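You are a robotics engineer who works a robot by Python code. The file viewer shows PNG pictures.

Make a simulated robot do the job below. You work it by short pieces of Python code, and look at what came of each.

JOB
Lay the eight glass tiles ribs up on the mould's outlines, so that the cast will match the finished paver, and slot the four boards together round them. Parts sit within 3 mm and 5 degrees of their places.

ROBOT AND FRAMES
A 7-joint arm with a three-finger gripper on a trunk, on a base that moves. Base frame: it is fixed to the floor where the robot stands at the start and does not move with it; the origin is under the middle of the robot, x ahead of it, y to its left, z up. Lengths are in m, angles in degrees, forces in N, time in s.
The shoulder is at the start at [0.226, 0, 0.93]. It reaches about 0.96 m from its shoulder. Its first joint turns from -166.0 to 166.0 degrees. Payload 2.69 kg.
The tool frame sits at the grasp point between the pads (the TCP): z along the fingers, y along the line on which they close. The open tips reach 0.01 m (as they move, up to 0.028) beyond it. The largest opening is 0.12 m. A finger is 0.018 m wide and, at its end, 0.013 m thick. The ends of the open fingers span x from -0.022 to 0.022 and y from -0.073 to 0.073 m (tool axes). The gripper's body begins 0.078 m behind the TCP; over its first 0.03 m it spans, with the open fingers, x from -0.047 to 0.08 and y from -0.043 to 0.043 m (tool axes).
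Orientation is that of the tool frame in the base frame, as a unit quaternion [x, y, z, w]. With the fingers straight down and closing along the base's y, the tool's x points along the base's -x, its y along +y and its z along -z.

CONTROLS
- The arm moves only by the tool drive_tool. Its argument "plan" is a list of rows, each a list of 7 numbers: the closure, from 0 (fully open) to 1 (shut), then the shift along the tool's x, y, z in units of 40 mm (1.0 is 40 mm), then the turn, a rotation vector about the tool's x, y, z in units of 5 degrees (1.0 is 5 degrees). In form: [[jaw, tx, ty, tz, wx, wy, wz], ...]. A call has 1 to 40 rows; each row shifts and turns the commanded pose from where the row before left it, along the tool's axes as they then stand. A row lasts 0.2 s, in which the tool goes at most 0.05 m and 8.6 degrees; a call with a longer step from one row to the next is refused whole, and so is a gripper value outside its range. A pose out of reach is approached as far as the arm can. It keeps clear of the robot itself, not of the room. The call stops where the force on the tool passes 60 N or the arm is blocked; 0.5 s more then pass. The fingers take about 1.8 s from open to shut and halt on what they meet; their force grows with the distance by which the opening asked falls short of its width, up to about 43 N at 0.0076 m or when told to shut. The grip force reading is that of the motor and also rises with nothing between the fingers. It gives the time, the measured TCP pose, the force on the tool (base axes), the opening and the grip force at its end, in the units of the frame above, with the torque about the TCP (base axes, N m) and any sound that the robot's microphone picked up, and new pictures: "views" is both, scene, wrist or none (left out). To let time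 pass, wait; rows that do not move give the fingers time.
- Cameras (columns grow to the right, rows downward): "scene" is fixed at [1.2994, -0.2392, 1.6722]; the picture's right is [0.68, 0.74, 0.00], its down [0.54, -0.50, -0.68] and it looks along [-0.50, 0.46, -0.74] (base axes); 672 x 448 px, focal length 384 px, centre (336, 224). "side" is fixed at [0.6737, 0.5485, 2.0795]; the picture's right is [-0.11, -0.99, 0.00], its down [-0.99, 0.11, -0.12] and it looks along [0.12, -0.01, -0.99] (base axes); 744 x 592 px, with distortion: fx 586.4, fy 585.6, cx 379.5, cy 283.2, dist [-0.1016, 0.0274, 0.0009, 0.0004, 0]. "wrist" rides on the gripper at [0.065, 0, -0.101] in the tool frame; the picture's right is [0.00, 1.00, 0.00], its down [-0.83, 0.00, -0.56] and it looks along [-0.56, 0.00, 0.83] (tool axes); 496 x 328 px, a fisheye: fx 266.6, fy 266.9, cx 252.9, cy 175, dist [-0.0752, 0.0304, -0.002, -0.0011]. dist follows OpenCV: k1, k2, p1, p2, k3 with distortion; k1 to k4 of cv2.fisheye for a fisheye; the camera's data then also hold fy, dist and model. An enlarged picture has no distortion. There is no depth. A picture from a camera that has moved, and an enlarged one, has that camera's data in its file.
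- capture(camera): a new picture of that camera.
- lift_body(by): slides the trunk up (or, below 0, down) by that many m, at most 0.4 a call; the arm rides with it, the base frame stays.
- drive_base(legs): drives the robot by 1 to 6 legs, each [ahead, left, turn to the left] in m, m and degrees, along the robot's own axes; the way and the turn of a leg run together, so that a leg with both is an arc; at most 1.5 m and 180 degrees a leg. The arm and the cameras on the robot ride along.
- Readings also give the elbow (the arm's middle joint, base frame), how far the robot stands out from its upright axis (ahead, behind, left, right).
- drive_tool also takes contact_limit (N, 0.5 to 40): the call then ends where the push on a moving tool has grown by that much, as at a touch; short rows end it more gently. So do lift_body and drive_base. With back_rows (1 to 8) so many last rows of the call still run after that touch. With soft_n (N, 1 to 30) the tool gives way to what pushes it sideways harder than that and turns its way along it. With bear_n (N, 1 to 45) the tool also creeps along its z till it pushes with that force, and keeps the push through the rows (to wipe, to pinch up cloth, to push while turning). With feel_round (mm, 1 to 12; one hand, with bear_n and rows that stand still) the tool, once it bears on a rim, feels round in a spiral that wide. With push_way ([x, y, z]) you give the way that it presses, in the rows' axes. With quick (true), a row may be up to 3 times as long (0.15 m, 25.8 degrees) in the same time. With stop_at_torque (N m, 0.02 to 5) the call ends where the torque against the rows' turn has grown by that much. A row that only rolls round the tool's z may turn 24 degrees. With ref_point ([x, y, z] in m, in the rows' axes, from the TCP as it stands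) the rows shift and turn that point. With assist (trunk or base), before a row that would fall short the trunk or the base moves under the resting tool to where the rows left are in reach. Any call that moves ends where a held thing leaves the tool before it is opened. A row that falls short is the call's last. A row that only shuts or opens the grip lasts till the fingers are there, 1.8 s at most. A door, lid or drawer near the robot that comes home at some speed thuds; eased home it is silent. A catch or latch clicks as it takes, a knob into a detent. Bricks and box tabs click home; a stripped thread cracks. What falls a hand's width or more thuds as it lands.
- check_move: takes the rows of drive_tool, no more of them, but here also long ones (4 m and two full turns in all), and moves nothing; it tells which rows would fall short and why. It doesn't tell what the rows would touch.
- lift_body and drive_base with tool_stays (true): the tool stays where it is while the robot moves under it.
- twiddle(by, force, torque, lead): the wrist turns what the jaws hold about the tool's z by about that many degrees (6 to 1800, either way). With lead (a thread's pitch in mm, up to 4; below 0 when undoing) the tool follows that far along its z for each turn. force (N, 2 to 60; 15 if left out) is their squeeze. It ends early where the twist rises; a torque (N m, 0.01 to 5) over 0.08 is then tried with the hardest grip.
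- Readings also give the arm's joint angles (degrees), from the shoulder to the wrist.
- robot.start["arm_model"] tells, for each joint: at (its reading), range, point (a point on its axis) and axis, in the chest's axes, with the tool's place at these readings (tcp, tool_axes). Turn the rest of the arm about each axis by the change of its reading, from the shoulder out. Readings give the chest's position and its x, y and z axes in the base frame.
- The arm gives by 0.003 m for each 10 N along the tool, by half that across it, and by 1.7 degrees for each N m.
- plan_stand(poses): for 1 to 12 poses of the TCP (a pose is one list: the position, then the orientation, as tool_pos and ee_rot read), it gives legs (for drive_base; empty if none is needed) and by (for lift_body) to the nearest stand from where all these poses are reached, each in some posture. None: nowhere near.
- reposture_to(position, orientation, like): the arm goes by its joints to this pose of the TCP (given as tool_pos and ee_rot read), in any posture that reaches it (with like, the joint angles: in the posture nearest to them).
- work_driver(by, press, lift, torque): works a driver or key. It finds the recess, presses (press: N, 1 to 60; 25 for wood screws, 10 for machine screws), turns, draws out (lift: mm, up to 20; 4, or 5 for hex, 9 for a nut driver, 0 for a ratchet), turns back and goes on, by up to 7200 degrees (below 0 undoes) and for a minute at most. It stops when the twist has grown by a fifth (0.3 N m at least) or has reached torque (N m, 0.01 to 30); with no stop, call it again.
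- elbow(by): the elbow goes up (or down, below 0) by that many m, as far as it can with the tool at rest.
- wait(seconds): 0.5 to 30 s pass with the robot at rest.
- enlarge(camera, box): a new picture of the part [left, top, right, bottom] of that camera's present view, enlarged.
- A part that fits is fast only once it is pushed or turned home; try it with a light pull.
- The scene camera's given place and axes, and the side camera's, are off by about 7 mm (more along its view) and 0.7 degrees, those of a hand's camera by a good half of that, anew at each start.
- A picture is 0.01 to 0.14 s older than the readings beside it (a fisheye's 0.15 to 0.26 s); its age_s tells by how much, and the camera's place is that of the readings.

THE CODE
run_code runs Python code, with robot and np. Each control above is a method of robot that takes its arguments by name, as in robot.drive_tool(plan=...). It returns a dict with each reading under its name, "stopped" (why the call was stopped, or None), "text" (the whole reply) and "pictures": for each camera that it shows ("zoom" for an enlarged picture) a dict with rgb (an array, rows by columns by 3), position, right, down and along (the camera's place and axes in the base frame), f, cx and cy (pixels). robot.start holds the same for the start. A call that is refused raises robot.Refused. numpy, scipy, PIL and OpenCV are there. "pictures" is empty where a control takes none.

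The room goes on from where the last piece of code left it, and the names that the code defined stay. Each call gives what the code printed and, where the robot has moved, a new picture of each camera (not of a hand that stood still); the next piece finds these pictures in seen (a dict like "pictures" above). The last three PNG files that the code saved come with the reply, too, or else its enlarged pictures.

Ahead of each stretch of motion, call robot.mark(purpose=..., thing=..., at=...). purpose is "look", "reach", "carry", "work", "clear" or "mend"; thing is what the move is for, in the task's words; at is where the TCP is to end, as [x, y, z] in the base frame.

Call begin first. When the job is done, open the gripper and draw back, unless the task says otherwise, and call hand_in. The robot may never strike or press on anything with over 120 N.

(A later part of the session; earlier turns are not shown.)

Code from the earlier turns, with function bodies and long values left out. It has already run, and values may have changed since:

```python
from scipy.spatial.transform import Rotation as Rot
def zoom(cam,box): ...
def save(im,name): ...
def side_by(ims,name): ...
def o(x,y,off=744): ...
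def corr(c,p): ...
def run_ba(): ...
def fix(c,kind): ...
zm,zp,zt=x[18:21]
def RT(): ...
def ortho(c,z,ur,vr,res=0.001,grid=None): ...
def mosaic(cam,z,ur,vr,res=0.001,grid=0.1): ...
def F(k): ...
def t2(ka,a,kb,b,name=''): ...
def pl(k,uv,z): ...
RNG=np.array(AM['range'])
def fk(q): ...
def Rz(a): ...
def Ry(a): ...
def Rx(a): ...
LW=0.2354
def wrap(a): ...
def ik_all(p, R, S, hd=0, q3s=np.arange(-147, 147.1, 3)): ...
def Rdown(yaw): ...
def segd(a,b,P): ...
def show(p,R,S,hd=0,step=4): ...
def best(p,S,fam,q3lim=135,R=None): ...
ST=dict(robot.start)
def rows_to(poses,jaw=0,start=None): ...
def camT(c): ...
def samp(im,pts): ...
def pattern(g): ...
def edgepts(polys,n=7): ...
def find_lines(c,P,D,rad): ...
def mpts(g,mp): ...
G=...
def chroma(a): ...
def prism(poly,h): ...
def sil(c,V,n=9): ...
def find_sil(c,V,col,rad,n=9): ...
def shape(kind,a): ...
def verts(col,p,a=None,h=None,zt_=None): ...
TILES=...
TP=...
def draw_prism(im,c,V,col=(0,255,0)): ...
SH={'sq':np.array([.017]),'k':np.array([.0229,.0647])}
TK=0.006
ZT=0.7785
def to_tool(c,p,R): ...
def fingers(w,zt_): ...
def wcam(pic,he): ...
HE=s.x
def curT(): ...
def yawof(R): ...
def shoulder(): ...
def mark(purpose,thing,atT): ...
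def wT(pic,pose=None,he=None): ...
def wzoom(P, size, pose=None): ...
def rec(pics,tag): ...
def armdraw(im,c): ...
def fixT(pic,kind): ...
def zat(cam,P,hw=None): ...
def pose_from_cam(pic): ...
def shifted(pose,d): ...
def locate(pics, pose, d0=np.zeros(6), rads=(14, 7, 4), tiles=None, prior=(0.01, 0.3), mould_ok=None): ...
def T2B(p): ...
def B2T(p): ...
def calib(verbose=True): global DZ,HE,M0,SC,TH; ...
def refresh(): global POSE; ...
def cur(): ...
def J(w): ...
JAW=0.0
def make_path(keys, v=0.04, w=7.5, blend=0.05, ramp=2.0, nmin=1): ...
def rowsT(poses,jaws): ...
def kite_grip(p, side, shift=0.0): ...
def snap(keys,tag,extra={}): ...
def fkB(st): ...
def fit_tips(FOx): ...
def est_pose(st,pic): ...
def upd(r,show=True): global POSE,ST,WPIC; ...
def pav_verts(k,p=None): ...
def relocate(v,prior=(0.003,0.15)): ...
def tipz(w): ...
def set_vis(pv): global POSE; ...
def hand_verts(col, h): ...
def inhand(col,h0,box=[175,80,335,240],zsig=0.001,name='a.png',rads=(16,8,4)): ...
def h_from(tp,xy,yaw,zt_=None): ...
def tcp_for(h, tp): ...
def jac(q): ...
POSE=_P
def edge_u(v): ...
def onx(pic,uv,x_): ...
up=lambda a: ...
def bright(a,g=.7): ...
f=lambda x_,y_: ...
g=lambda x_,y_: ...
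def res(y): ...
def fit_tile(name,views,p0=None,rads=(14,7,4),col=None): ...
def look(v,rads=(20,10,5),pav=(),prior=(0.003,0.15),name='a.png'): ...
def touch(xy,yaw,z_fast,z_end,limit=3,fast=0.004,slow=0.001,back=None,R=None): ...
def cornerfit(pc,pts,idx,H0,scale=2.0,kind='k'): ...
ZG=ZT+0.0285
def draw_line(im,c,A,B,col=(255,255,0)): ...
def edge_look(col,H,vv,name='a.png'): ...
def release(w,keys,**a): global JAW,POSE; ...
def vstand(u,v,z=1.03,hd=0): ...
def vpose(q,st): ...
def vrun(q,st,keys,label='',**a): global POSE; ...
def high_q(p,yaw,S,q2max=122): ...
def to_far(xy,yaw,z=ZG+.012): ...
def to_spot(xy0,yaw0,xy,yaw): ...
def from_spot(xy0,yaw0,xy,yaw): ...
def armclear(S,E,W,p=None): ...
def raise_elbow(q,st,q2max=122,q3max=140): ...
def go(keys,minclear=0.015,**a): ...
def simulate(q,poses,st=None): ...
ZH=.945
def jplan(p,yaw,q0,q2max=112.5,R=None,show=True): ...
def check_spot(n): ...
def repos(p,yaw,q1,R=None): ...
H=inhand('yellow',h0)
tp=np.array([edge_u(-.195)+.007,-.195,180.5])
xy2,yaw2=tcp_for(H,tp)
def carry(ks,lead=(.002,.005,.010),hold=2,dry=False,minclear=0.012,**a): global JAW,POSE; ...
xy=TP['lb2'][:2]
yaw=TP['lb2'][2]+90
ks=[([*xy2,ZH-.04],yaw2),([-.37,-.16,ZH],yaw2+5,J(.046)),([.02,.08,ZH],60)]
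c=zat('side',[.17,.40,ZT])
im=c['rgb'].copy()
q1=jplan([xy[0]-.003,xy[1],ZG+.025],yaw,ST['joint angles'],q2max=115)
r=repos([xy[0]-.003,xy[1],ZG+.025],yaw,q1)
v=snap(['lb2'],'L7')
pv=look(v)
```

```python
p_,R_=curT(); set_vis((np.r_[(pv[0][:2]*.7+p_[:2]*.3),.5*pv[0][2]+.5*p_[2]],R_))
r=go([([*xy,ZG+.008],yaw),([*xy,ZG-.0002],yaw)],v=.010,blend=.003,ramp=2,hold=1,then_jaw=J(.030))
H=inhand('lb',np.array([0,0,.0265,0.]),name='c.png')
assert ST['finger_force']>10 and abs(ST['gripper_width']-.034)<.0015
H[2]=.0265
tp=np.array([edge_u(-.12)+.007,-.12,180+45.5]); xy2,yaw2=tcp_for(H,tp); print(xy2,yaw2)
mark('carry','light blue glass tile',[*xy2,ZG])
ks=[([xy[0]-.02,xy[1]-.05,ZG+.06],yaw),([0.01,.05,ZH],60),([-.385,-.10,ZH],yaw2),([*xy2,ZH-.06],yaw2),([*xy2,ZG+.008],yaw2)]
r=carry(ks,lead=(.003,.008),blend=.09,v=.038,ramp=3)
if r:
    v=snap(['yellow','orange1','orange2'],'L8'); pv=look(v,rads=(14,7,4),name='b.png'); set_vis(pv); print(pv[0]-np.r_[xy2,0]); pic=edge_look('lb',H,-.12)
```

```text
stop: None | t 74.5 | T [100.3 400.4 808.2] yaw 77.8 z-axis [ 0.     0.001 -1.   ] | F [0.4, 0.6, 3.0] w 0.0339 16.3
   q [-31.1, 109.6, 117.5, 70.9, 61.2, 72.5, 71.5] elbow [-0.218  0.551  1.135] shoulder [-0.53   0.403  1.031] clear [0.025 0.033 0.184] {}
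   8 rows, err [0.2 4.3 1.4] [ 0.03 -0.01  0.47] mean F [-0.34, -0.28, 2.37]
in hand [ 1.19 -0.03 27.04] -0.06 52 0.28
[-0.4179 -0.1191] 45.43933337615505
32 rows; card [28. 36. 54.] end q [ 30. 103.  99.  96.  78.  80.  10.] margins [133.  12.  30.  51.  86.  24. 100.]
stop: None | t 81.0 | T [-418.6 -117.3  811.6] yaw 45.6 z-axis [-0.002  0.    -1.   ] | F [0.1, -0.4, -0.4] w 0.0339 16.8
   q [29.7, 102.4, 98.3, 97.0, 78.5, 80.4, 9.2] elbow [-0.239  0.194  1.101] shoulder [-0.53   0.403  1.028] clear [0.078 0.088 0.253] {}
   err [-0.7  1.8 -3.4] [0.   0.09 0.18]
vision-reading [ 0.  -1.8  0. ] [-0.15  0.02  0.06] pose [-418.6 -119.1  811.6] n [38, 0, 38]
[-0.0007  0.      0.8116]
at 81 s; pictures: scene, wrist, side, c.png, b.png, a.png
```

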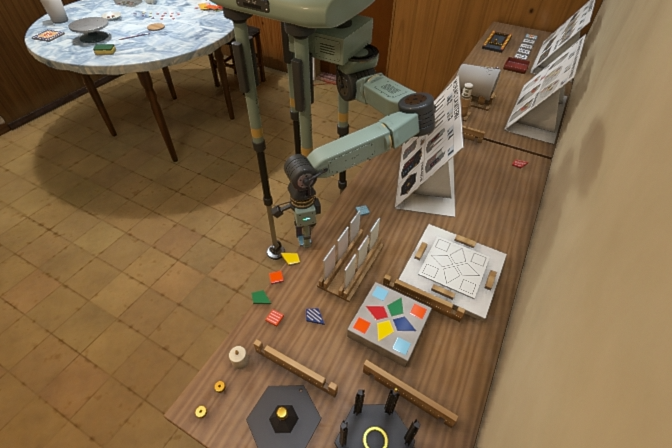

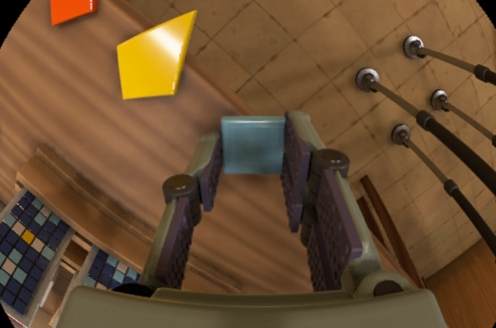

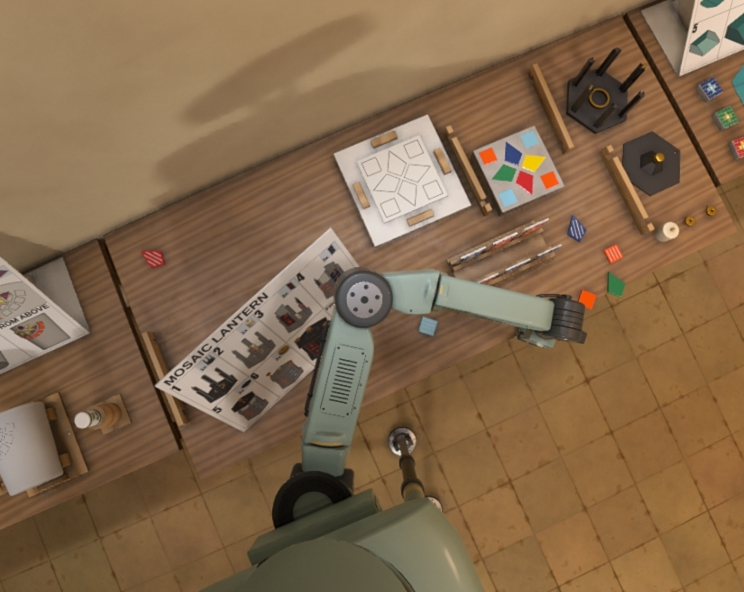

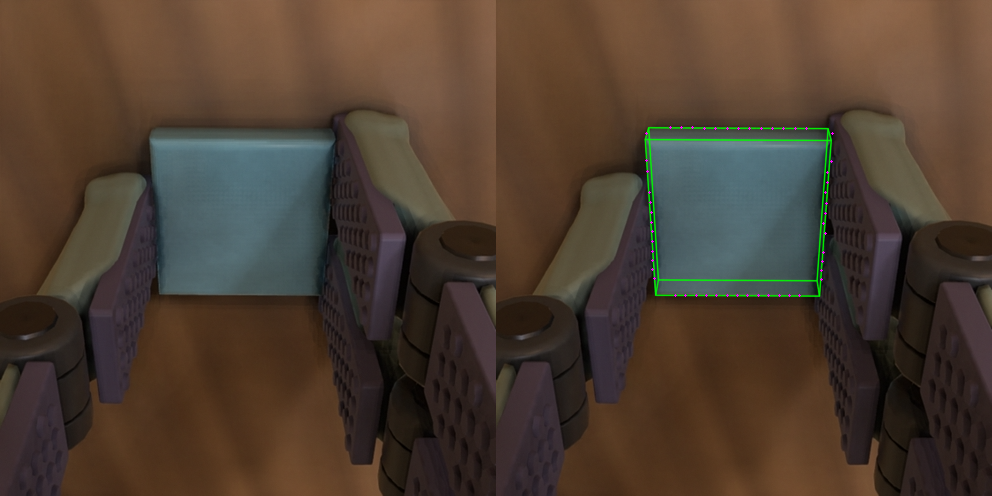

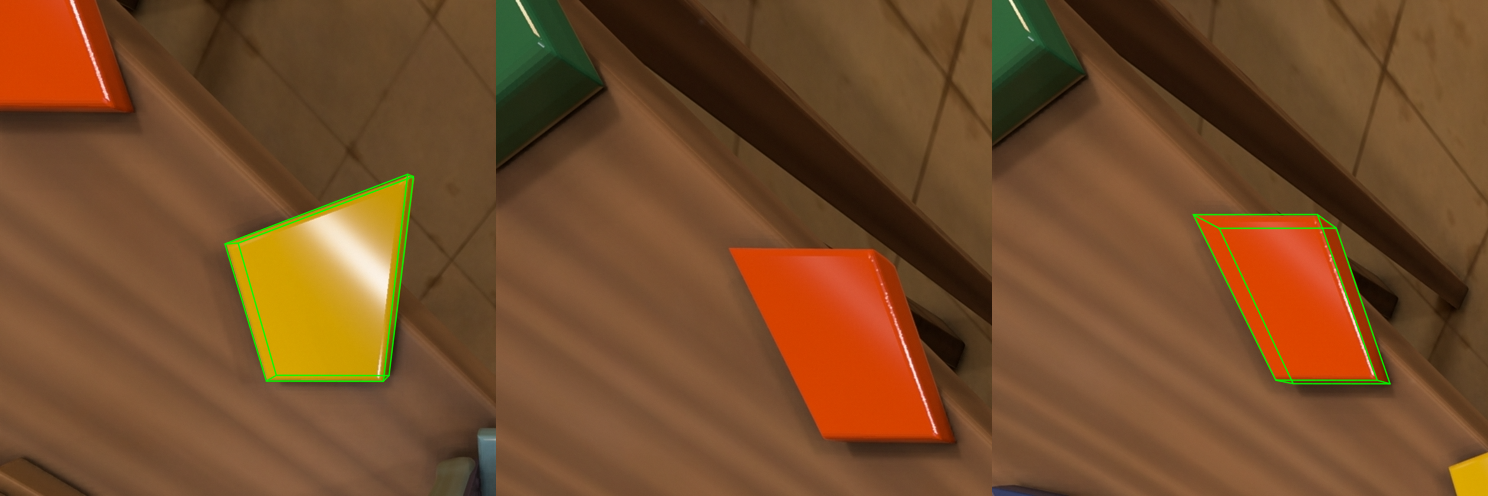

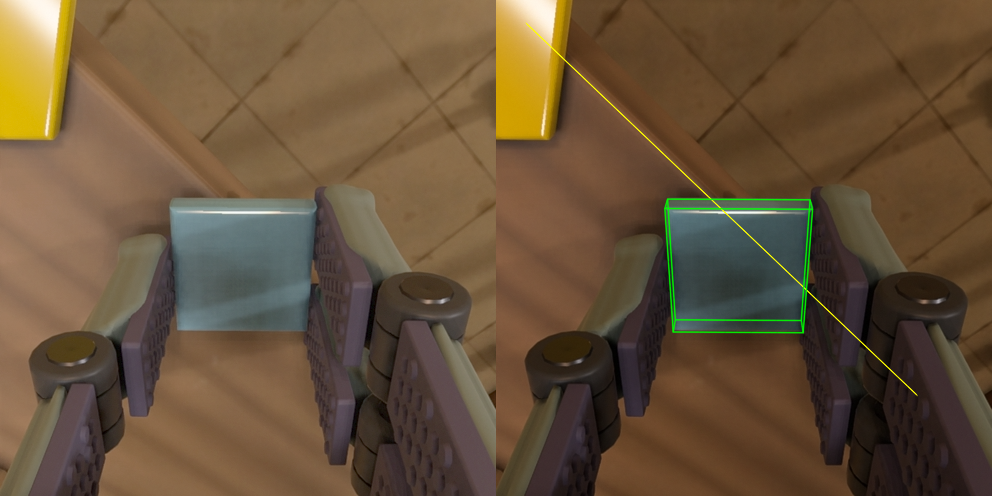

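```python
r=go([([*xy2,ZG+.0006],yaw2)],v=.004,ramp=1,hold=1)
TP['lb2']=tp
xy,yaw,wd=kite_grip(TP['red'],1,shift=-0.002); print(xy,yaw)
mark('reach','red glass tile',[*xy,ZG])
ks=[([*xy2,ZH-.04],yaw2),([-.37,-.10,ZH],yaw2,J(.054)),([-.10,.04,ZH],45),([0.0,.13,ZH],40)]
q=vrun(ST['joint angles'],ST,ks,'back',blend=.08)
q1=jplan([*xy,ZG+.025],yaw,q,q2max=114); vrun(q1,ST,[([*xy,ZG],yaw)],'down')
```

```text
stop: None | t 82.0 | T [-418.2 -117.6  808. ] yaw 45.1 z-axis [ 0.007  0.005 -1.   ] | F [-0.1, -0.1, 0.4] w 0.0339 16.6
   q [30.1, 102.2, 98.8, 96.7, 78.8, 80.5, 9.7] elbow [-0.24   0.193  1.1  ] shoulder [-0.53   0.402  1.028] clear [0.079 0.089 0.253] {}
   4 rows, err [-0.3  1.6  0.4] [ 0.3  -0.39 -0.29] mean F None
[0.0685 0.586 ] 10.697144594063829
back       n=17 card [17. 27. 30.] q [-12. 105.  86.  75.  76.  97.  75.] marg [134.  13.  49.  50.  86.  18.  97.] Ez 1.13 err 0
joint move to [-48. 114. 120.  71.  56.  72. 157.] card [17. 27. 33.] 
 [[-0.0, 130.0, 945.0], [37.0, 204.0, 918.0], [66.0, 288.0, 892.0], [82.0, 381.0, 869.0], [85.0, 481.0, 848.0], [71.0, 587.0, 831.0]]
down       n=2 card [ 49.  39. 211.] q [-49. 111. 119.  72.  60.  72. 156.] marg [115.  12.  28.  70. 104.  42.  16.] Ez 1.14 err 0
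at 82 s; pictures: scene, wrist, side
```

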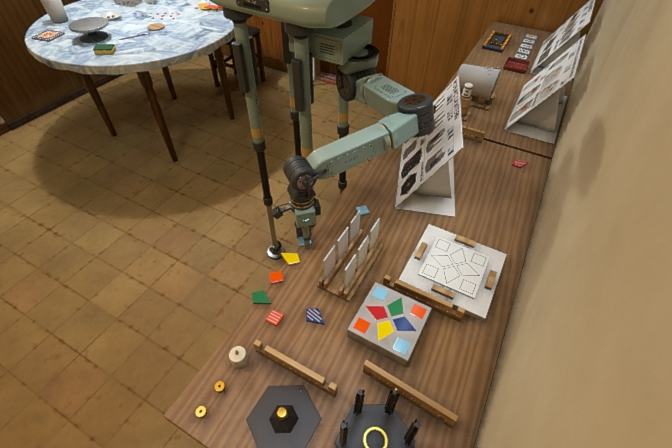

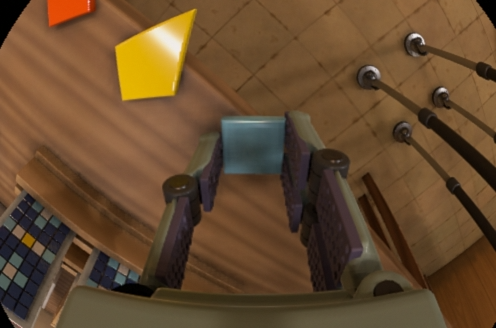

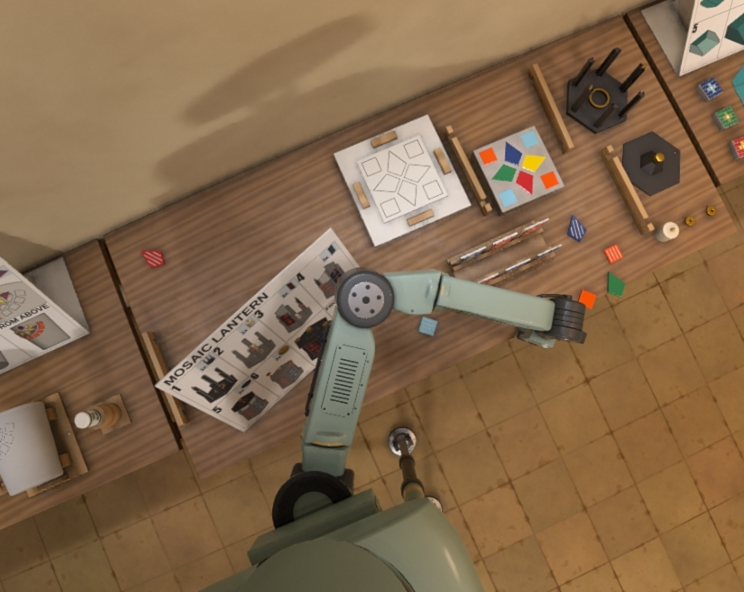

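```python
ks=[([*xy2,ZH-.04],yaw2),([-.37,-.10,ZH],yaw2,J(.054)),([-.01,.07,ZH],40)]
q=vrun(ST['joint angles'],ST,ks,'back',blend=.08)
r=release(.046,ks,blend=.08)
check_spot('lb2')
q1=jplan([*xy,ZG+.028],yaw,ST['joint angles'],q2max=114)
```

```text
back       n=16 card [18. 28. 67.] q [ -3. 105.  88.  69.  76.  97.  73.] marg [134.  13.  49.  50.  86.  18.  99.] Ez 1.13 err 0
stop: None | t 86.2 | T [ -8.7  69.5 946.2] yaw 39.7 z-axis [-0.003  0.005 -1.   ] | F [0.9, -0.5, -0.5] w 0.0535 0.0
   q [-3.0, 105.4, 87.7, 68.2, 76.4, 98.0, 73.6] elbow [-0.181  0.383  1.123] shoulder [-0.53   0.402  1.028] clear [0.015 0.025 0.07 ] {}
lb2 [-418.8 -120.2] 225.3 76 0.38
   inside the edge by 6.9
joint move to [-48. 114. 119.  71.  57.  73. 157.] card [18. 28. 59.] 
 [[-9.0, 69.0, 946.0], [40.0, 155.0, 922.0], [75.0, 252.0, 898.0], [93.0, 359.0, 875.0], [93.0, 471.0, 854.0], [71.0, 587.0, 834.0]]
at 86 s; pictures: scene, wrist, side, b.png
```

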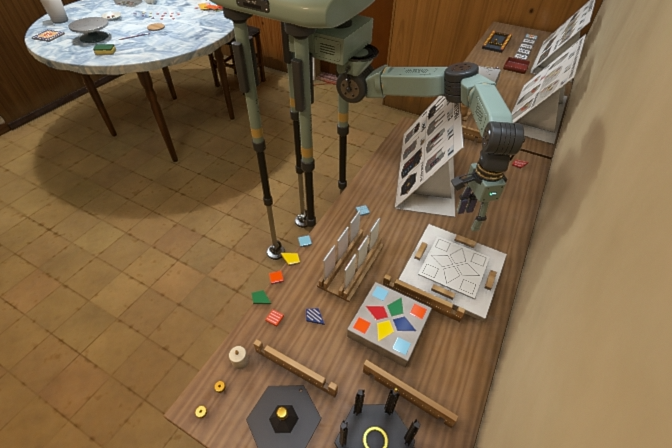

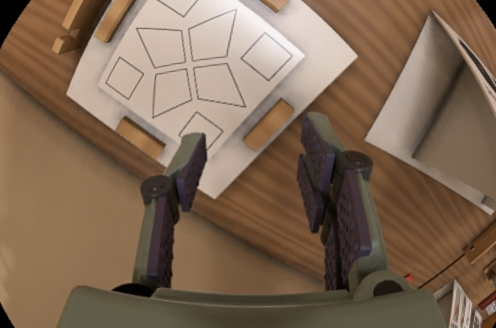

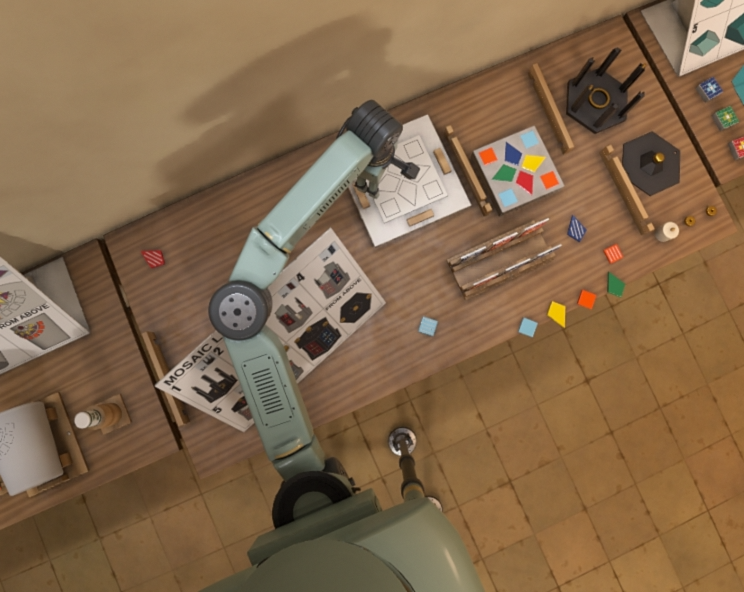

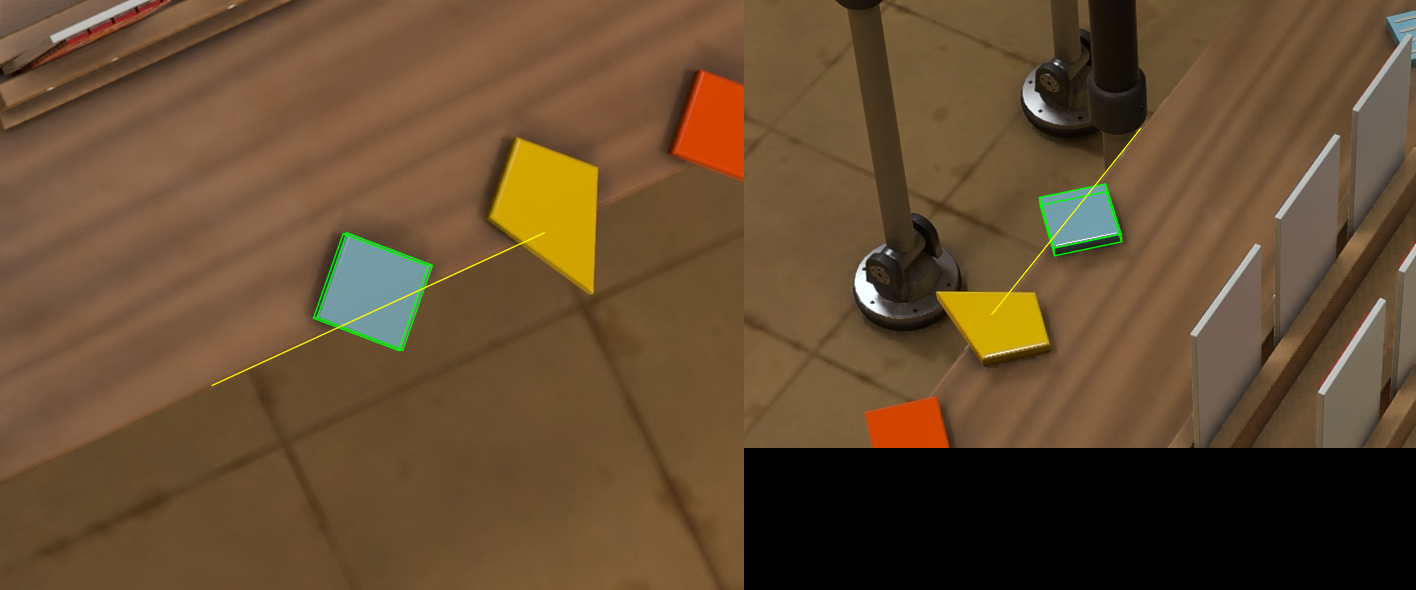

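```python
hv=[xy[0]-.006,xy[1],ZG+.028]
q1=jplan(hv,yaw,ST['joint angles'],q2max=114)
r=repos(hv,yaw,q1)
v=snap(['red'],'L9'); pv=look(v)
```

```text
joint move to [-49. 114. 118.  73.  58.  73. 156.] card [18. 28. 59.] 
 [[-9.0, 69.0, 946.0], [40.0, 156.0, 923.0], [74.0, 254.0, 899.0], [91.0, 360.0, 876.0], [89.0, 473.0, 855.0], [65.0, 587.0, 834.0]]
stop: None | t 88.6 | T [ 62.8 585.3 835.2] yaw 10.9 z-axis [-0.002 -0.005 -1.   ] | F [0.1, -0.2, 0.3] w 0.0535 0.0
   q [-51.4, 110.3, 112.0, 73.4, 63.2, 76.3, 154.1] elbow [-0.286  0.65   1.144] shoulder [-0.53   0.402  1.028] clear [0.06  0.048 0.201] {}
vision-reading [-1.1 -3.1  0.8] [-0.    0.    0.01] pose [ 61.6 582.2 835.9] n [38]
at 89 s; pictures: scene, wrist, side, a.png
```

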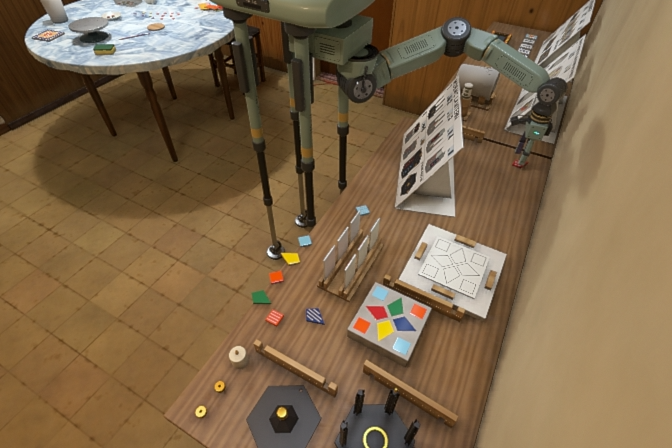

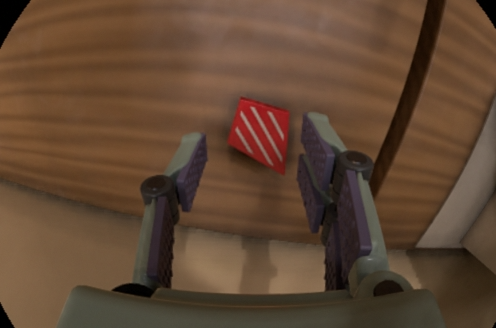

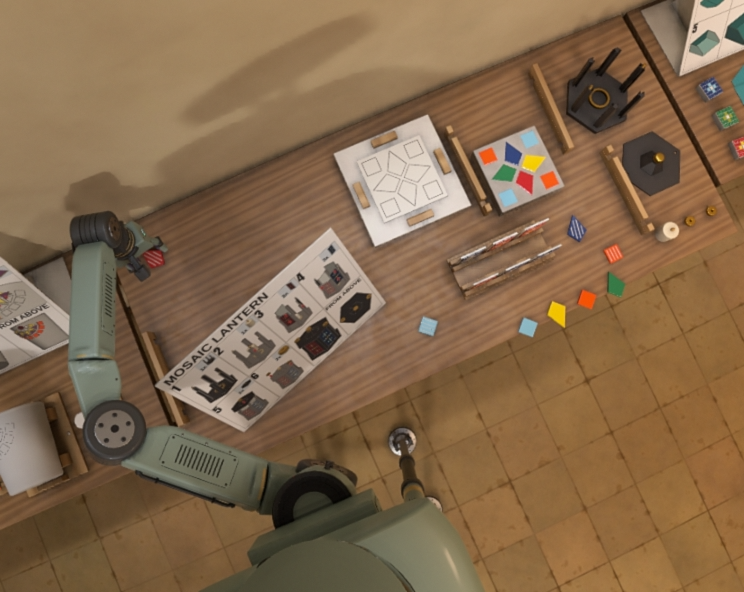

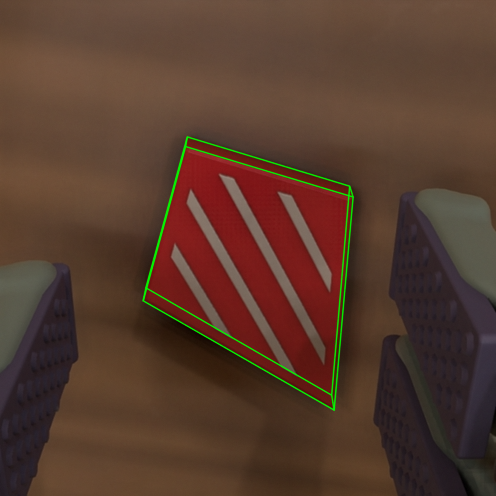

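```python
p_,R_=curT(); set_vis((np.r_[(pv[0][:2]*.85+p_[:2]*.15),.5*pv[0][2]+.5*p_[2]],R_))
r=go([([*xy,ZG+.010],yaw),([*xy,ZG+.0001],yaw)],v=.010,blend=.003,ramp=2,hold=1,then_jaw=J(.0365),minclear=.01)
h0=h_from(TP['red'],xy,yaw); print(h0); H=inhand('red',h0)
CK=G[2]+ (SH['k'][0]+SH['k'][1])/3 + (G[5]-G[2]-SH['k'][1])/2; print('kite centre',CK)
DEST={'red':np.array([-CK,0,180.]),'yellow':np.array([0,CK,90.]),'blue':np.array([CK,0,0.]),'green':np.array([0,-CK,270.])}
xy2,yaw2=tcp_for(H,DEST['red']); print(xy2,yaw2)
ZM=zm+(ZG-ZT)
ks=[([xy[0]-.005,xy[1]-.03,.87],yaw+3),([.05,.40,.875],50),([.035,.12,.885],115),([*xy2,.87],yaw2),([*xy2,ZM+.010],yaw2)]
carry(ks,blend=.06,v=.038,ramp=3,dry=True)
```

```text
stop: None | t 90.7 | T [ 69.8 587.8 807.8] yaw 10.4 z-axis [ 0.004  0.003 -1.   ] | F [0.6, 0.3, -0.1] w 0.0404 16.8
   q [-51.0, 106.3, 110.9, 72.3, 67.7, 75.9, 153.7] elbow [-0.283  0.653  1.116] shoulder [-0.53   0.403  1.028] clear [0.039 0.027 0.214] {}
   8 rows, err [1.3 1.9 0.7] [ 0.17 -0.22 -0.25] mean F [-0.21, 0.13, 0.11]
[  0.0035   0.003    0.0265 151.284 ]
in hand [ 3.21  2.94 26.47] 151.31 54 0.21
kite centre 0.03451476244139208
[-0.0359  0.0041] 151.30909948454723
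29 rows; card [39. 28. 53.] end q [  7. 110. 112.  69.  63.  78. -41.] margins [113.  12.  35.  63.  97.  33.  18.]
NOT RUN every row is in reach
at 91 s; pictures: scene, wrist, side, a.png
```

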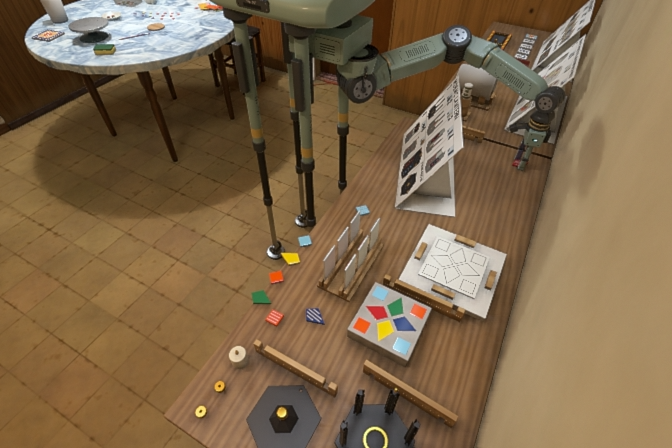

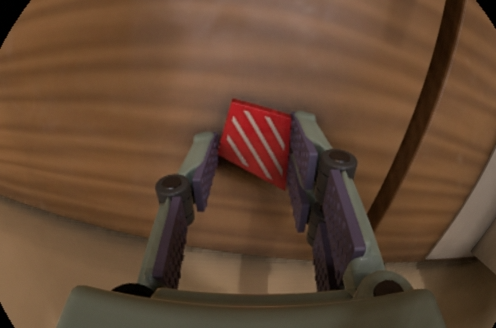

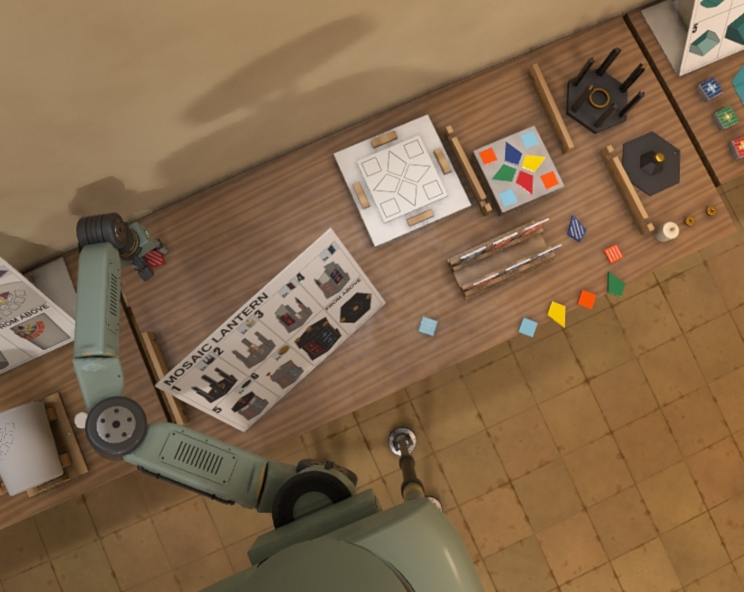

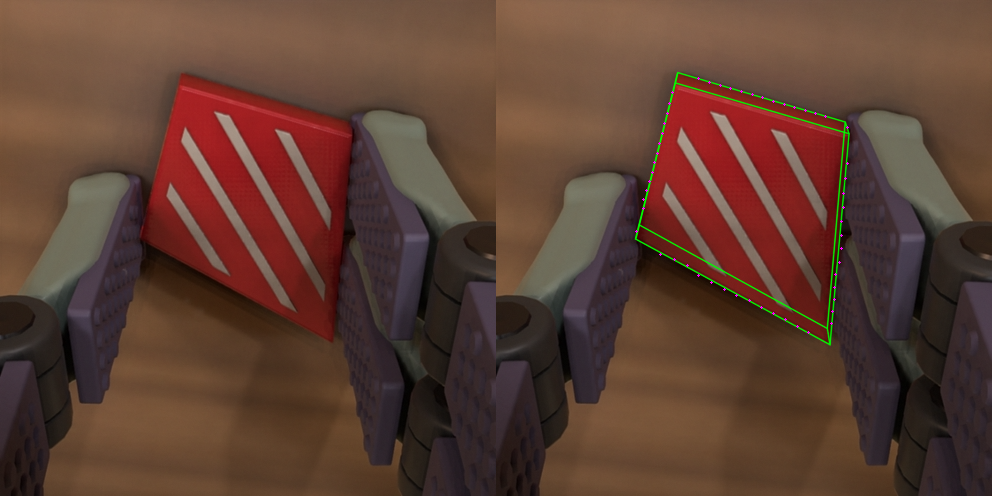

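```python
mark('carry','red glass tile',[*xy2,ZM])
r=carry(ks,blend=.06,v=.038,ramp=3)
def mould_look(tag,col=None,H=None,dest=None,name='a.png',placed=()):
    boxes={'mould1':[150,20,350,220],'mould2':[60,0,260,200],'mould3':[250,0,450,200],'mould4':[150,130,350,300]}
    pics={k:zoom('wrist',b) for k,b in boxes.items()}; v=rec(pics,tag); v['poseB']=(np.array(ST['tool_pos']),None); v['poseC']=est_pose(ST,WPIC)
    v['pose']=(B2T(v['poseC'][0]),RT().T@v['poseC'][1])
    d,ob,s=locate(pics,v['pose'],rads=(14,7,4),prior=(0.004,0.2)); v['ob']=ob; d,pv=relocate(v,(0.004,0.3))
    print('vision-reading',np.round(d[:3]*1000,1),np.round(np.degrees(d[3:]),2),'pose',np.round(pv[0]*1000,1),'yaw %.2f'%yawof(pv[1]),np.round(pv[1][:,2],4),'n',[len(a[1]) for a in ob],'res %.2f'%np.median(abs(s.fun)))
    pic=pics['mould1']; im=pic['rgb'].copy(); c=wT(pic,pv)
    for pl_ in pattern(G): draw_prism(im,c,prism(pl_,0)+[0,0,zm],(0,200,255))
    if col: draw_prism(im,wcam(pic,HE),hand_verts(col,H))
    side_by([pic['rgb'],im],name)
    if col:
        P=pv[0]+pv[1]@H[:3]; a=pv[1]@Rz(H[3])[:,0]; ang=np.degrees(np.arctan2(a[1],a[0]))
        print('held tile at',np.round(P*1000,1),round(ang,1),' off by',np.round((P[:2]-dest[:2])*1000,1),round(float(wrap(ang-dest[2])),1),' gap',round((P[2]-TK/2-zm)*1000,1))
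    return pv
if r:
    H=inhand('red',H,name='b.png'); pv=mould_look('M1','red',H,DEST['red'])
```

```text
29 rows; card [39. 28. 53.] end q [  7. 110. 112.  69.  63.  78. -41.] margins [113.  12.  35.  63.  97.  33.  18.]
stop: None | t 96.6 | T [-37.4   6.5 837.9] yaw 151.4 z-axis [ 0.001  0.007 -1.   ] | F [-0.5, 0.0, 0.1] w 0.0404 15.9
   q [6.5, 109.1, 111.4, 69.4, 64.3, 78.4, -41.2] elbow [-0.189  0.327  1.133] shoulder [-0.529  0.402  1.028] clear [0.033 0.026 0.116] {}
   err [-1.4  2.4 -3.9] [ 0.37 -0.04  0.07]
in hand [ 0.05  2.65 30.88] 149.54 51 1.47
vision-reading [ 1.1 -2.   1.8] [0.32 0.23 0.07] pose [-36.3   4.6 839.7] yaw 151.44 [-0.0034  0.0122 -0.9999] n [95, 101, 49, 27] res 0.15
held tile at [-37.6   2.6 808.8] -178.1  off by [-3.1  2.6] 1.9  gap 2.4
at 97 s; pictures: scene, wrist, side, b.png, a.png
```

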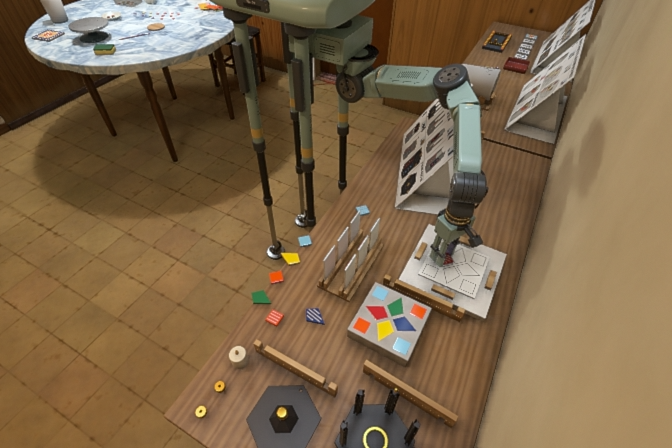

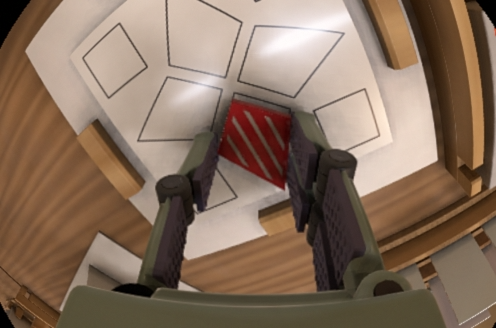

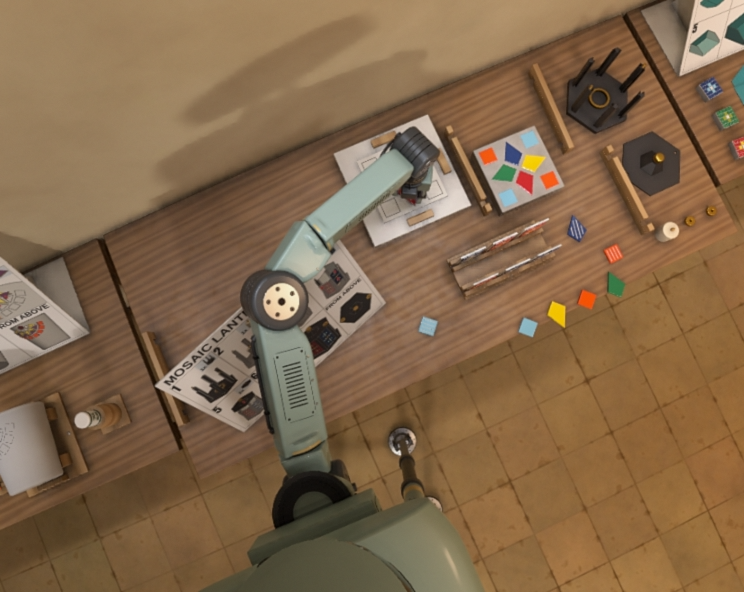

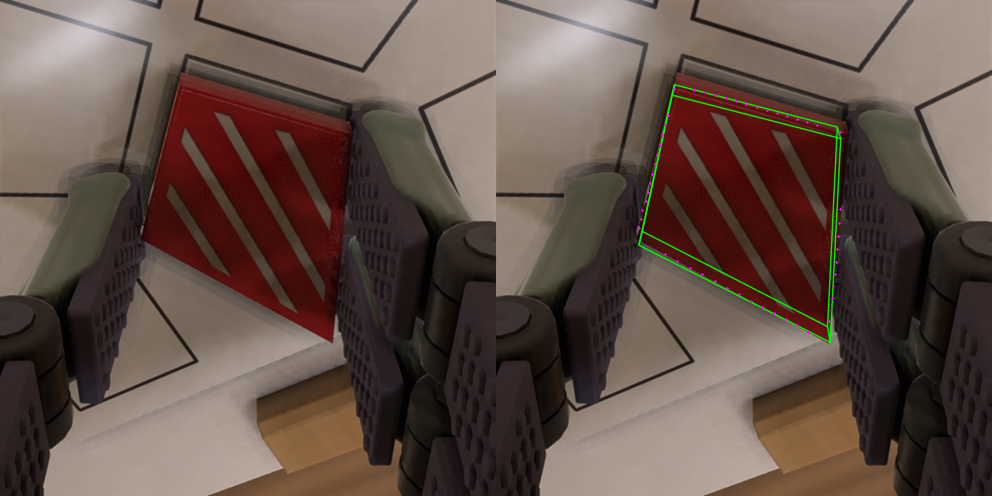

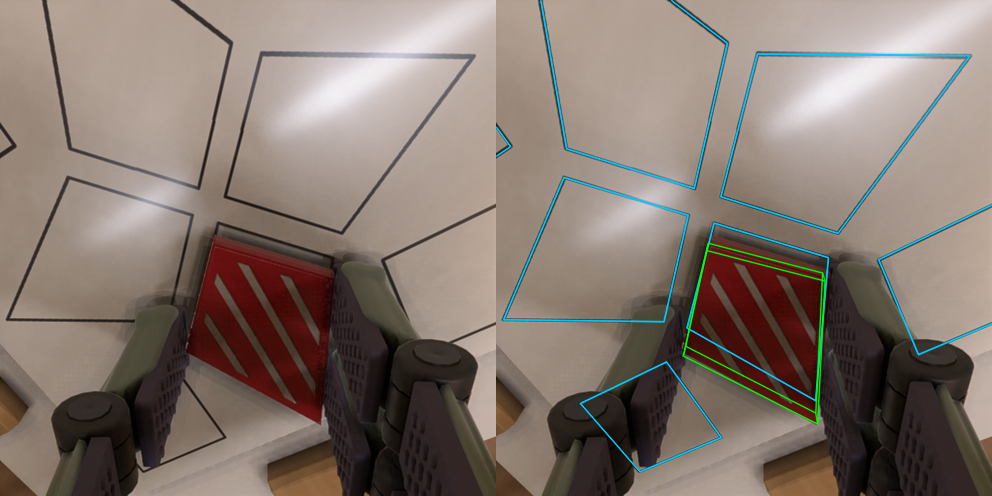

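```python
H=np.array([.00321,.00294,.02647,151.31])
def held(pv,H):
    P=pv[0]+pv[1]@H[:3]; a=pv[1]@Rz(H[3])[:,0]; return P,np.degrees(np.arctan2(a[1],a[0]))
def place_pose(pv,H,dest,zsurf,level=0.6,press=0.0003):
    P,ang=held(pv,H); z=pv[1][:,2]; ax=np.cross(z,[0,0,-1.]); R=Rz(float(wrap(dest[2]-ang)))@Rot.from_rotvec(ax*level).as_matrix()@pv[1]
    print('held at',np.round(P*1000,1),round(ang,1),'off by',np.round((P[:2]-dest[:2])*1000,1),round(float(wrap(ang-dest[2])),1),'gap',round((P[2]-TK/2-zsurf)*1000,1))
    return np.r_[dest[:2],zsurf+TK/2-press]-R@H[:3],R
set_vis(pv); pt,Rt=place_pose(pv,H,DEST['red'],zm)
r=go([(pt+[0,0,.003],Rt),(pt,Rt)],v=.003,ramp=1,blend=.001,hold=2,minclear=.005)
pv=mould_look('M2','red',H,DEST['red'])
```

```text
held at [-34.9   0.8 813.1] -179.9 off by [-0.4  0.8] 0.1 gap 6.8
stop: None | t 97.9 | T [-35.9   5.4 833.6] yaw 151.2 z-axis [ 0.002 -0.003 -1.   ] | F [-0.5, 0.5, 5.0] w 0.0404 16.0
   q [6.3, 108.6, 111.4, 69.5, 64.6, 77.6, -41.0] elbow [-0.189  0.328  1.131] shoulder [-0.529  0.403  1.028] clear [0.032 0.022 0.117] {}
   6 rows, err [-0.   1.5  1.1] [-0.45 -0.2  -0.06] mean F [0.53, 0.54, 5.85]
vision-reading [ 0.7 -1.6  0.7] [0.3  0.25 0.11] pose [-35.2   3.8 834.4] yaw 151.36 [-0.0022  0.0023 -1.    ] n [94, 101, 47, 23] res 0.15
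held tile at [-33.8  -0.2 807.9] -180.0  off by [ 0.7 -0.2] 0.0  gap 1.6
at 98 s; pictures: scene, wrist, side, a.png
```

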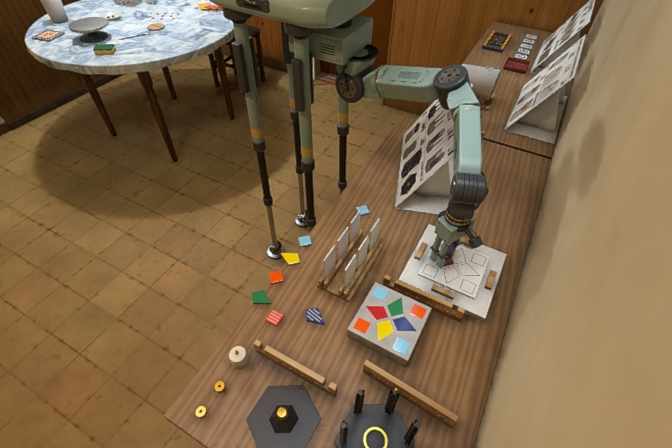

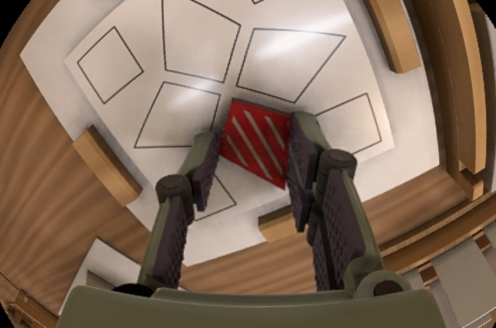

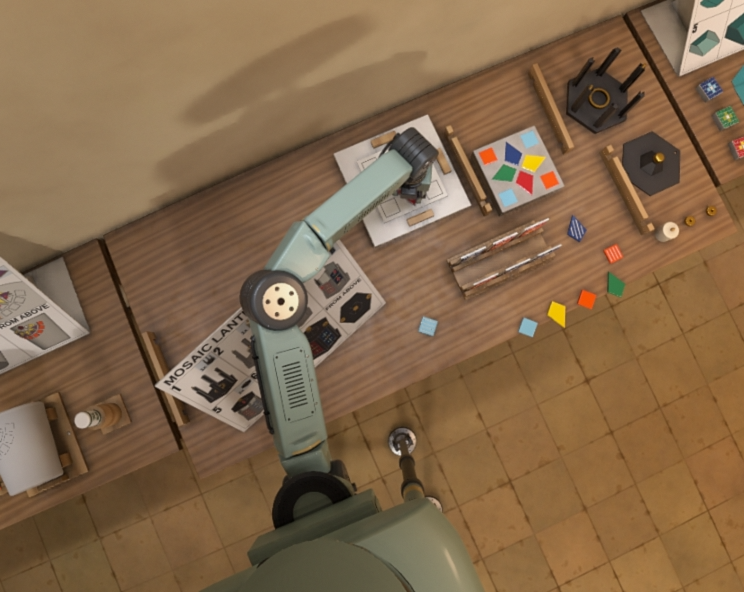

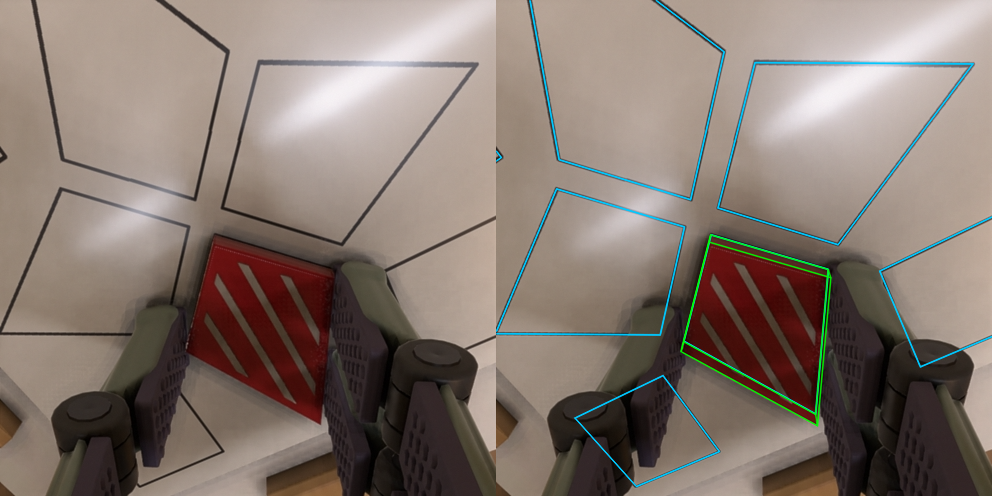

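```python
set_vis(pv); p,R=curT()
mark('clear','red glass tile',[-.10,-.02,.96])
ks=[([*p[:2],ZM+.05],151.3),([-.10,-.02,.97],140)]
vrun(ST['joint angles'],ST,ks,'up',blend=.04)
r=release(.052,ks,blend=.04)
def check_mould(names,name='b.png'):
    cs=[zat('side',[0,0,zm]),zat('scene',[0,0,zm])]; ims=[c['rgb'].copy() for c in cs]
    for n in names:
        p=fit_tile(n,[(c,zm) for c in cs],DEST[n],rads=(8,4,3)); TPM[n]=p
        print('    off by',np.round((p[:2]-DEST[n][:2])*1000,2),round(float(wrap(p[2]-DEST[n][2])),2))
        for im,c in zip(ims,cs): draw_prism(im,c,verts(TILES[n][0],p,zt_=zm))
    side_by([cs[0]['rgb'],ims[1]],name)
TPM={}
def Rflat(roll): # tool z along the edge's normal; roll 0: tool y up (pair on top)
    R=np.array([[0,1,0],[0,0,1],[1,0,0.]]).T
    return Rz(0.53)@R@Rz(roll)
print(Rflat(0),np.linalg.det(Rflat(0)))
for S in ([-.9,0.05,1.03],[-1.0,0.0,1.03],[-1.1,-.05,1.03],[-1.0,.1,1.03]):
    print(S)
    for vv in (-.12,-.345):
        sol=[s_ for s_ in ik_all([-.455,vv,.7815],Rflat(0),np.array(S),0,np.arange(0,131,20.)) if s_[0][5]>0]
        for q,m,E in sol: print('   ',vv,np.round(q),round(m),np.round(E,2))
```

```text
up         n=6 card [ 36.  29. 117.] q [  7. 112.  92.  71.  69.  95. -39.] marg [157.  12.  36.  66.  95.  20. 131.] Ez 1.16 err 0
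stop: None | t 100.9 | T [-102.7  -16.1  966. ] yaw 139.9 z-axis [ 0.007 -0.005 -1.   ] | F [0.2, -0.2, -1.2] w 0.0517 0.1
   q [5.6, 112.9, 93.0, 73.5, 67.6, 93.3, -39.4] elbow [-0.201  0.334  1.168] shoulder [-0.53   0.403  1.026] clear [0.069 0.079 0.126] {}
[[-0.0093  0.      1.    ]
 [ 1.      0.      0.0093]
 [ 0.      1.      0.    ]] 1.0
[-0.9, 0.05, 1.03]
    -0.12 [  39.  -18.    0.  130. -115.   45. -147.] 17 [-0.96  0.1   0.68]
    -0.12 [  15.  -19.   20.  130. -115.   38. -142.] 17 [-0.99  0.06  0.68]
    -0.12 [ -13.  -25.   40.  130. -117.   27. -133.] 17 [-1.02 -0.    0.69]
    -0.345 [  62.   11.    0.  101. -101.   65. -156.] 16 [-0.85 -0.04  0.68]
    -0.345 [  45.   11.   20.  101. -103.   68. -157.] 15 [-0.84 -0.03  0.68]
    -0.345 [  28.   13.   40.  101. -106.   72. -158.] 14 [-0.81 -0.02  0.69]
    -0.345 [  12.   18.   60.  101. -111.   78. -160.] 12 [-0.78 -0.01  0.69]
    -0.345 [   2.   30.   80.  101. -121.   89. -166.] 6 [-0.72  0.01  0.72]
    -0.345 [ -58.  -30.  100.  101.  -78.   38. -156.] 16 [-0.97 -0.13  0.72]
    -0.345 [ -68.  -18.  120.  101.  -90.   51. -155.] 17 [-0.92 -0.08  0.69]
[-1.0, 0.0, 1.03]
    -0.12 [  22.   -7.    0.  121. -135.   32. -130.] 26 [-1.01  0.    0.67]
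    -0.12 [  -0.   -8.   20.  121. -137.   30. -126.] 26 [-1.02 -0.01  0.67]
    -0.12 [ -23.  -10.   40.  121. -140.   27. -120.] 24 [-1.02 -0.03  0.67]
    -0.12 [ -49.  -17.   60.  121. -152.   22. -102.] 12 [-1.04 -0.09  0.68]
    -0.12 [-88. -66.  60. 121. 131.  40.  16.] 0 [-0.98 -0.32  0.87]
    -0.12 [ -49.   66.  120.  121. -142.   83.  170.] 2 [-0.77  0.22  0.87]
    -0.12 [ -88.   17.  120.  121. -130.   44. -148.] 24 [-0.97  0.09  0.68]
    -0.345 [  48.   13.    0.   98. -107.   52. -153.] 19 [-0.92 -0.09  0.69]
    -0.345 [  31.   14.   20.   98. -110.   56. -155.] 17 [-0.91 -0.07  0.69]
    -0.345 [  15.   16.   40.   98. -113.   60. -157.] 15 [-0.88 -0.05  0.69]
    -0.345 [   1.   22.   60.   98. -118.   67. -160.] 12 [-0.85 -0.03  0.7 ]
    -0.345 [  -9.   34.   80.   98. -127.   78. -168.] 4 [-0.79 -0.    0.74]
    -0.345 [-75. -57.  80.  98.  10.   6. 135.] 9 [-1.05 -0.3   0.83]
    -0.345 [ -75.  -34.  100.   98.  -85.   23. -148.] 24 [-1.02 -0.21  0.74]
    -0.345 [ -84.  -22.  120.   98.  -96.   36. -149.] 23 [-0.99 -0.15  0.7 ]
[-1.1, -0.05, 1.03]
    -0.12 [  10.    6.    0.  107. -154.   25. -114.] 10 [-1.03 -0.06  0.68]
    -0.12 [  -9.    6.   20.  107. -152.   26. -118.] 12 [-1.03 -0.05  0.68]
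    -0.12 [ -27.    7.   40.  107. -150.   27. -122.] 14 [-1.03 -0.04  0.68]
    -0.12 [ -44.   10.   60.  107. -146.   29. -130.] 18 [-1.02 -0.02  0.68]
    -0.12 [ -57.   20.   80.  107. -141.   35. -145.] 23 [-1.    0.04  0.69]
    -0.12 [-103.  -46.   80.  107.  143.   32.   -9.] 20 [-1.01 -0.29  0.78]
    -0.12 [ -44.   78.  120.  107. -150.   73.  155.] 14 [-0.83  0.17  0.94]
    -0.345 [  36.   19.    0.   89. -113.   40. -151.] 21 [-0.98 -0.14  0.7 ]
    -0.345 [  20.   20.   20.   89. -116.   45. -154.] 18 [-0.96 -0.12  0.7 ]
    -0.345 [   6.   24.   40.   89. -120.   51. -158.] 14 [-0.93 -0.09  0.71]
    -0.345 [  -7.   30.   60.   89. -125.   58. -164.] 8 [-0.9  -0.06  0.73]
    -0.345 [-94. -62.  80.  89.  99.  12.  54.] 4 [-1.04 -0.36  0.86]
    -0.345 [ -14.   62.  100.   89. -150.   80.  170.] 2 [-0.79 -0.01  0.86]
    -0.345 [ -94.  -43.  100.   89.  -98.    8. -129.] 23 [-1.05 -0.3   0.77]
    -0.345 [-102.  -30.  120.   89. -103.   21. -139.] 27 [-1.03 -0.24  0.73]
[-1.0, 0.1, 1.03]
    -0.12 [  36.    0.    0.  113. -119.   42. -144.] 28 [-0.97  0.08  0.67]
    -0.12 [  16.    0.   20.  113. -119.   42. -144.] 28 [-0.97  0.08  0.67]
    -0.12 [  -4.    0.   40.  113. -119.   42. -144.] 28 [-0.97  0.08  0.67]
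    -0.12 [ -24.    1.   60.  113. -119.   43. -144.] 28 [-0.97  0.08  0.67]
    -0.12 [ -43.    1.   80.  113. -119.   43. -145.] 27 [-0.97  0.09  0.67]
    -0.12 [ -65.  -31.   80.  113. -131.   16. -107.] 33 [-1.04 -0.08  0.72]
    -0.12 [ -43.   31.  100.  113. -128.   68. -164.] 8 [-0.85  0.2   0.72]
    -0.12 [ -65.   -1.  100.  113. -118.   41. -143.] 29 [-0.97  0.07  0.67]
    -0.12 [ -24.   75.  120.  113. -156.   98.  160.] 8 [-0.67  0.21  0.92]
    -0.12 [ -85.   -1.  120.  113. -119.   42. -143.] 27 [-0.97  0.08  0.67]
    -0.345 [  55.   26.    0.   80. -100.   57. -162.] 10 [-0.89 -0.05  0.72]
    -0.345 [  41.   27.   20.   80. -107.   63. -163.] 9 [-0.86 -0.04  0.72]
    -0.345 [  28.   30.   40.   80. -114.   70. -166.] 6 [-0.83 -0.02  0.73]
    -0.345 [  18.   37.   60.   80. -124.   78. -171.] 1 [-0.79  0.    0.75]
    -0.345 [-81. -66.  80.  80.  17.  20. 138.] 0 [-1.02 -0.23  0.88]
    -0.345 [  11.   66.  100.   80. -159.   96.  167.] 5 [-0.69  0.    0.88]
    -0.345 [ -87.  -37.  120.   80.  -71.   35. -164.] 8 [-0.98 -0.13  0.75]
at 101 s; pictures: scene, wrist, side
```

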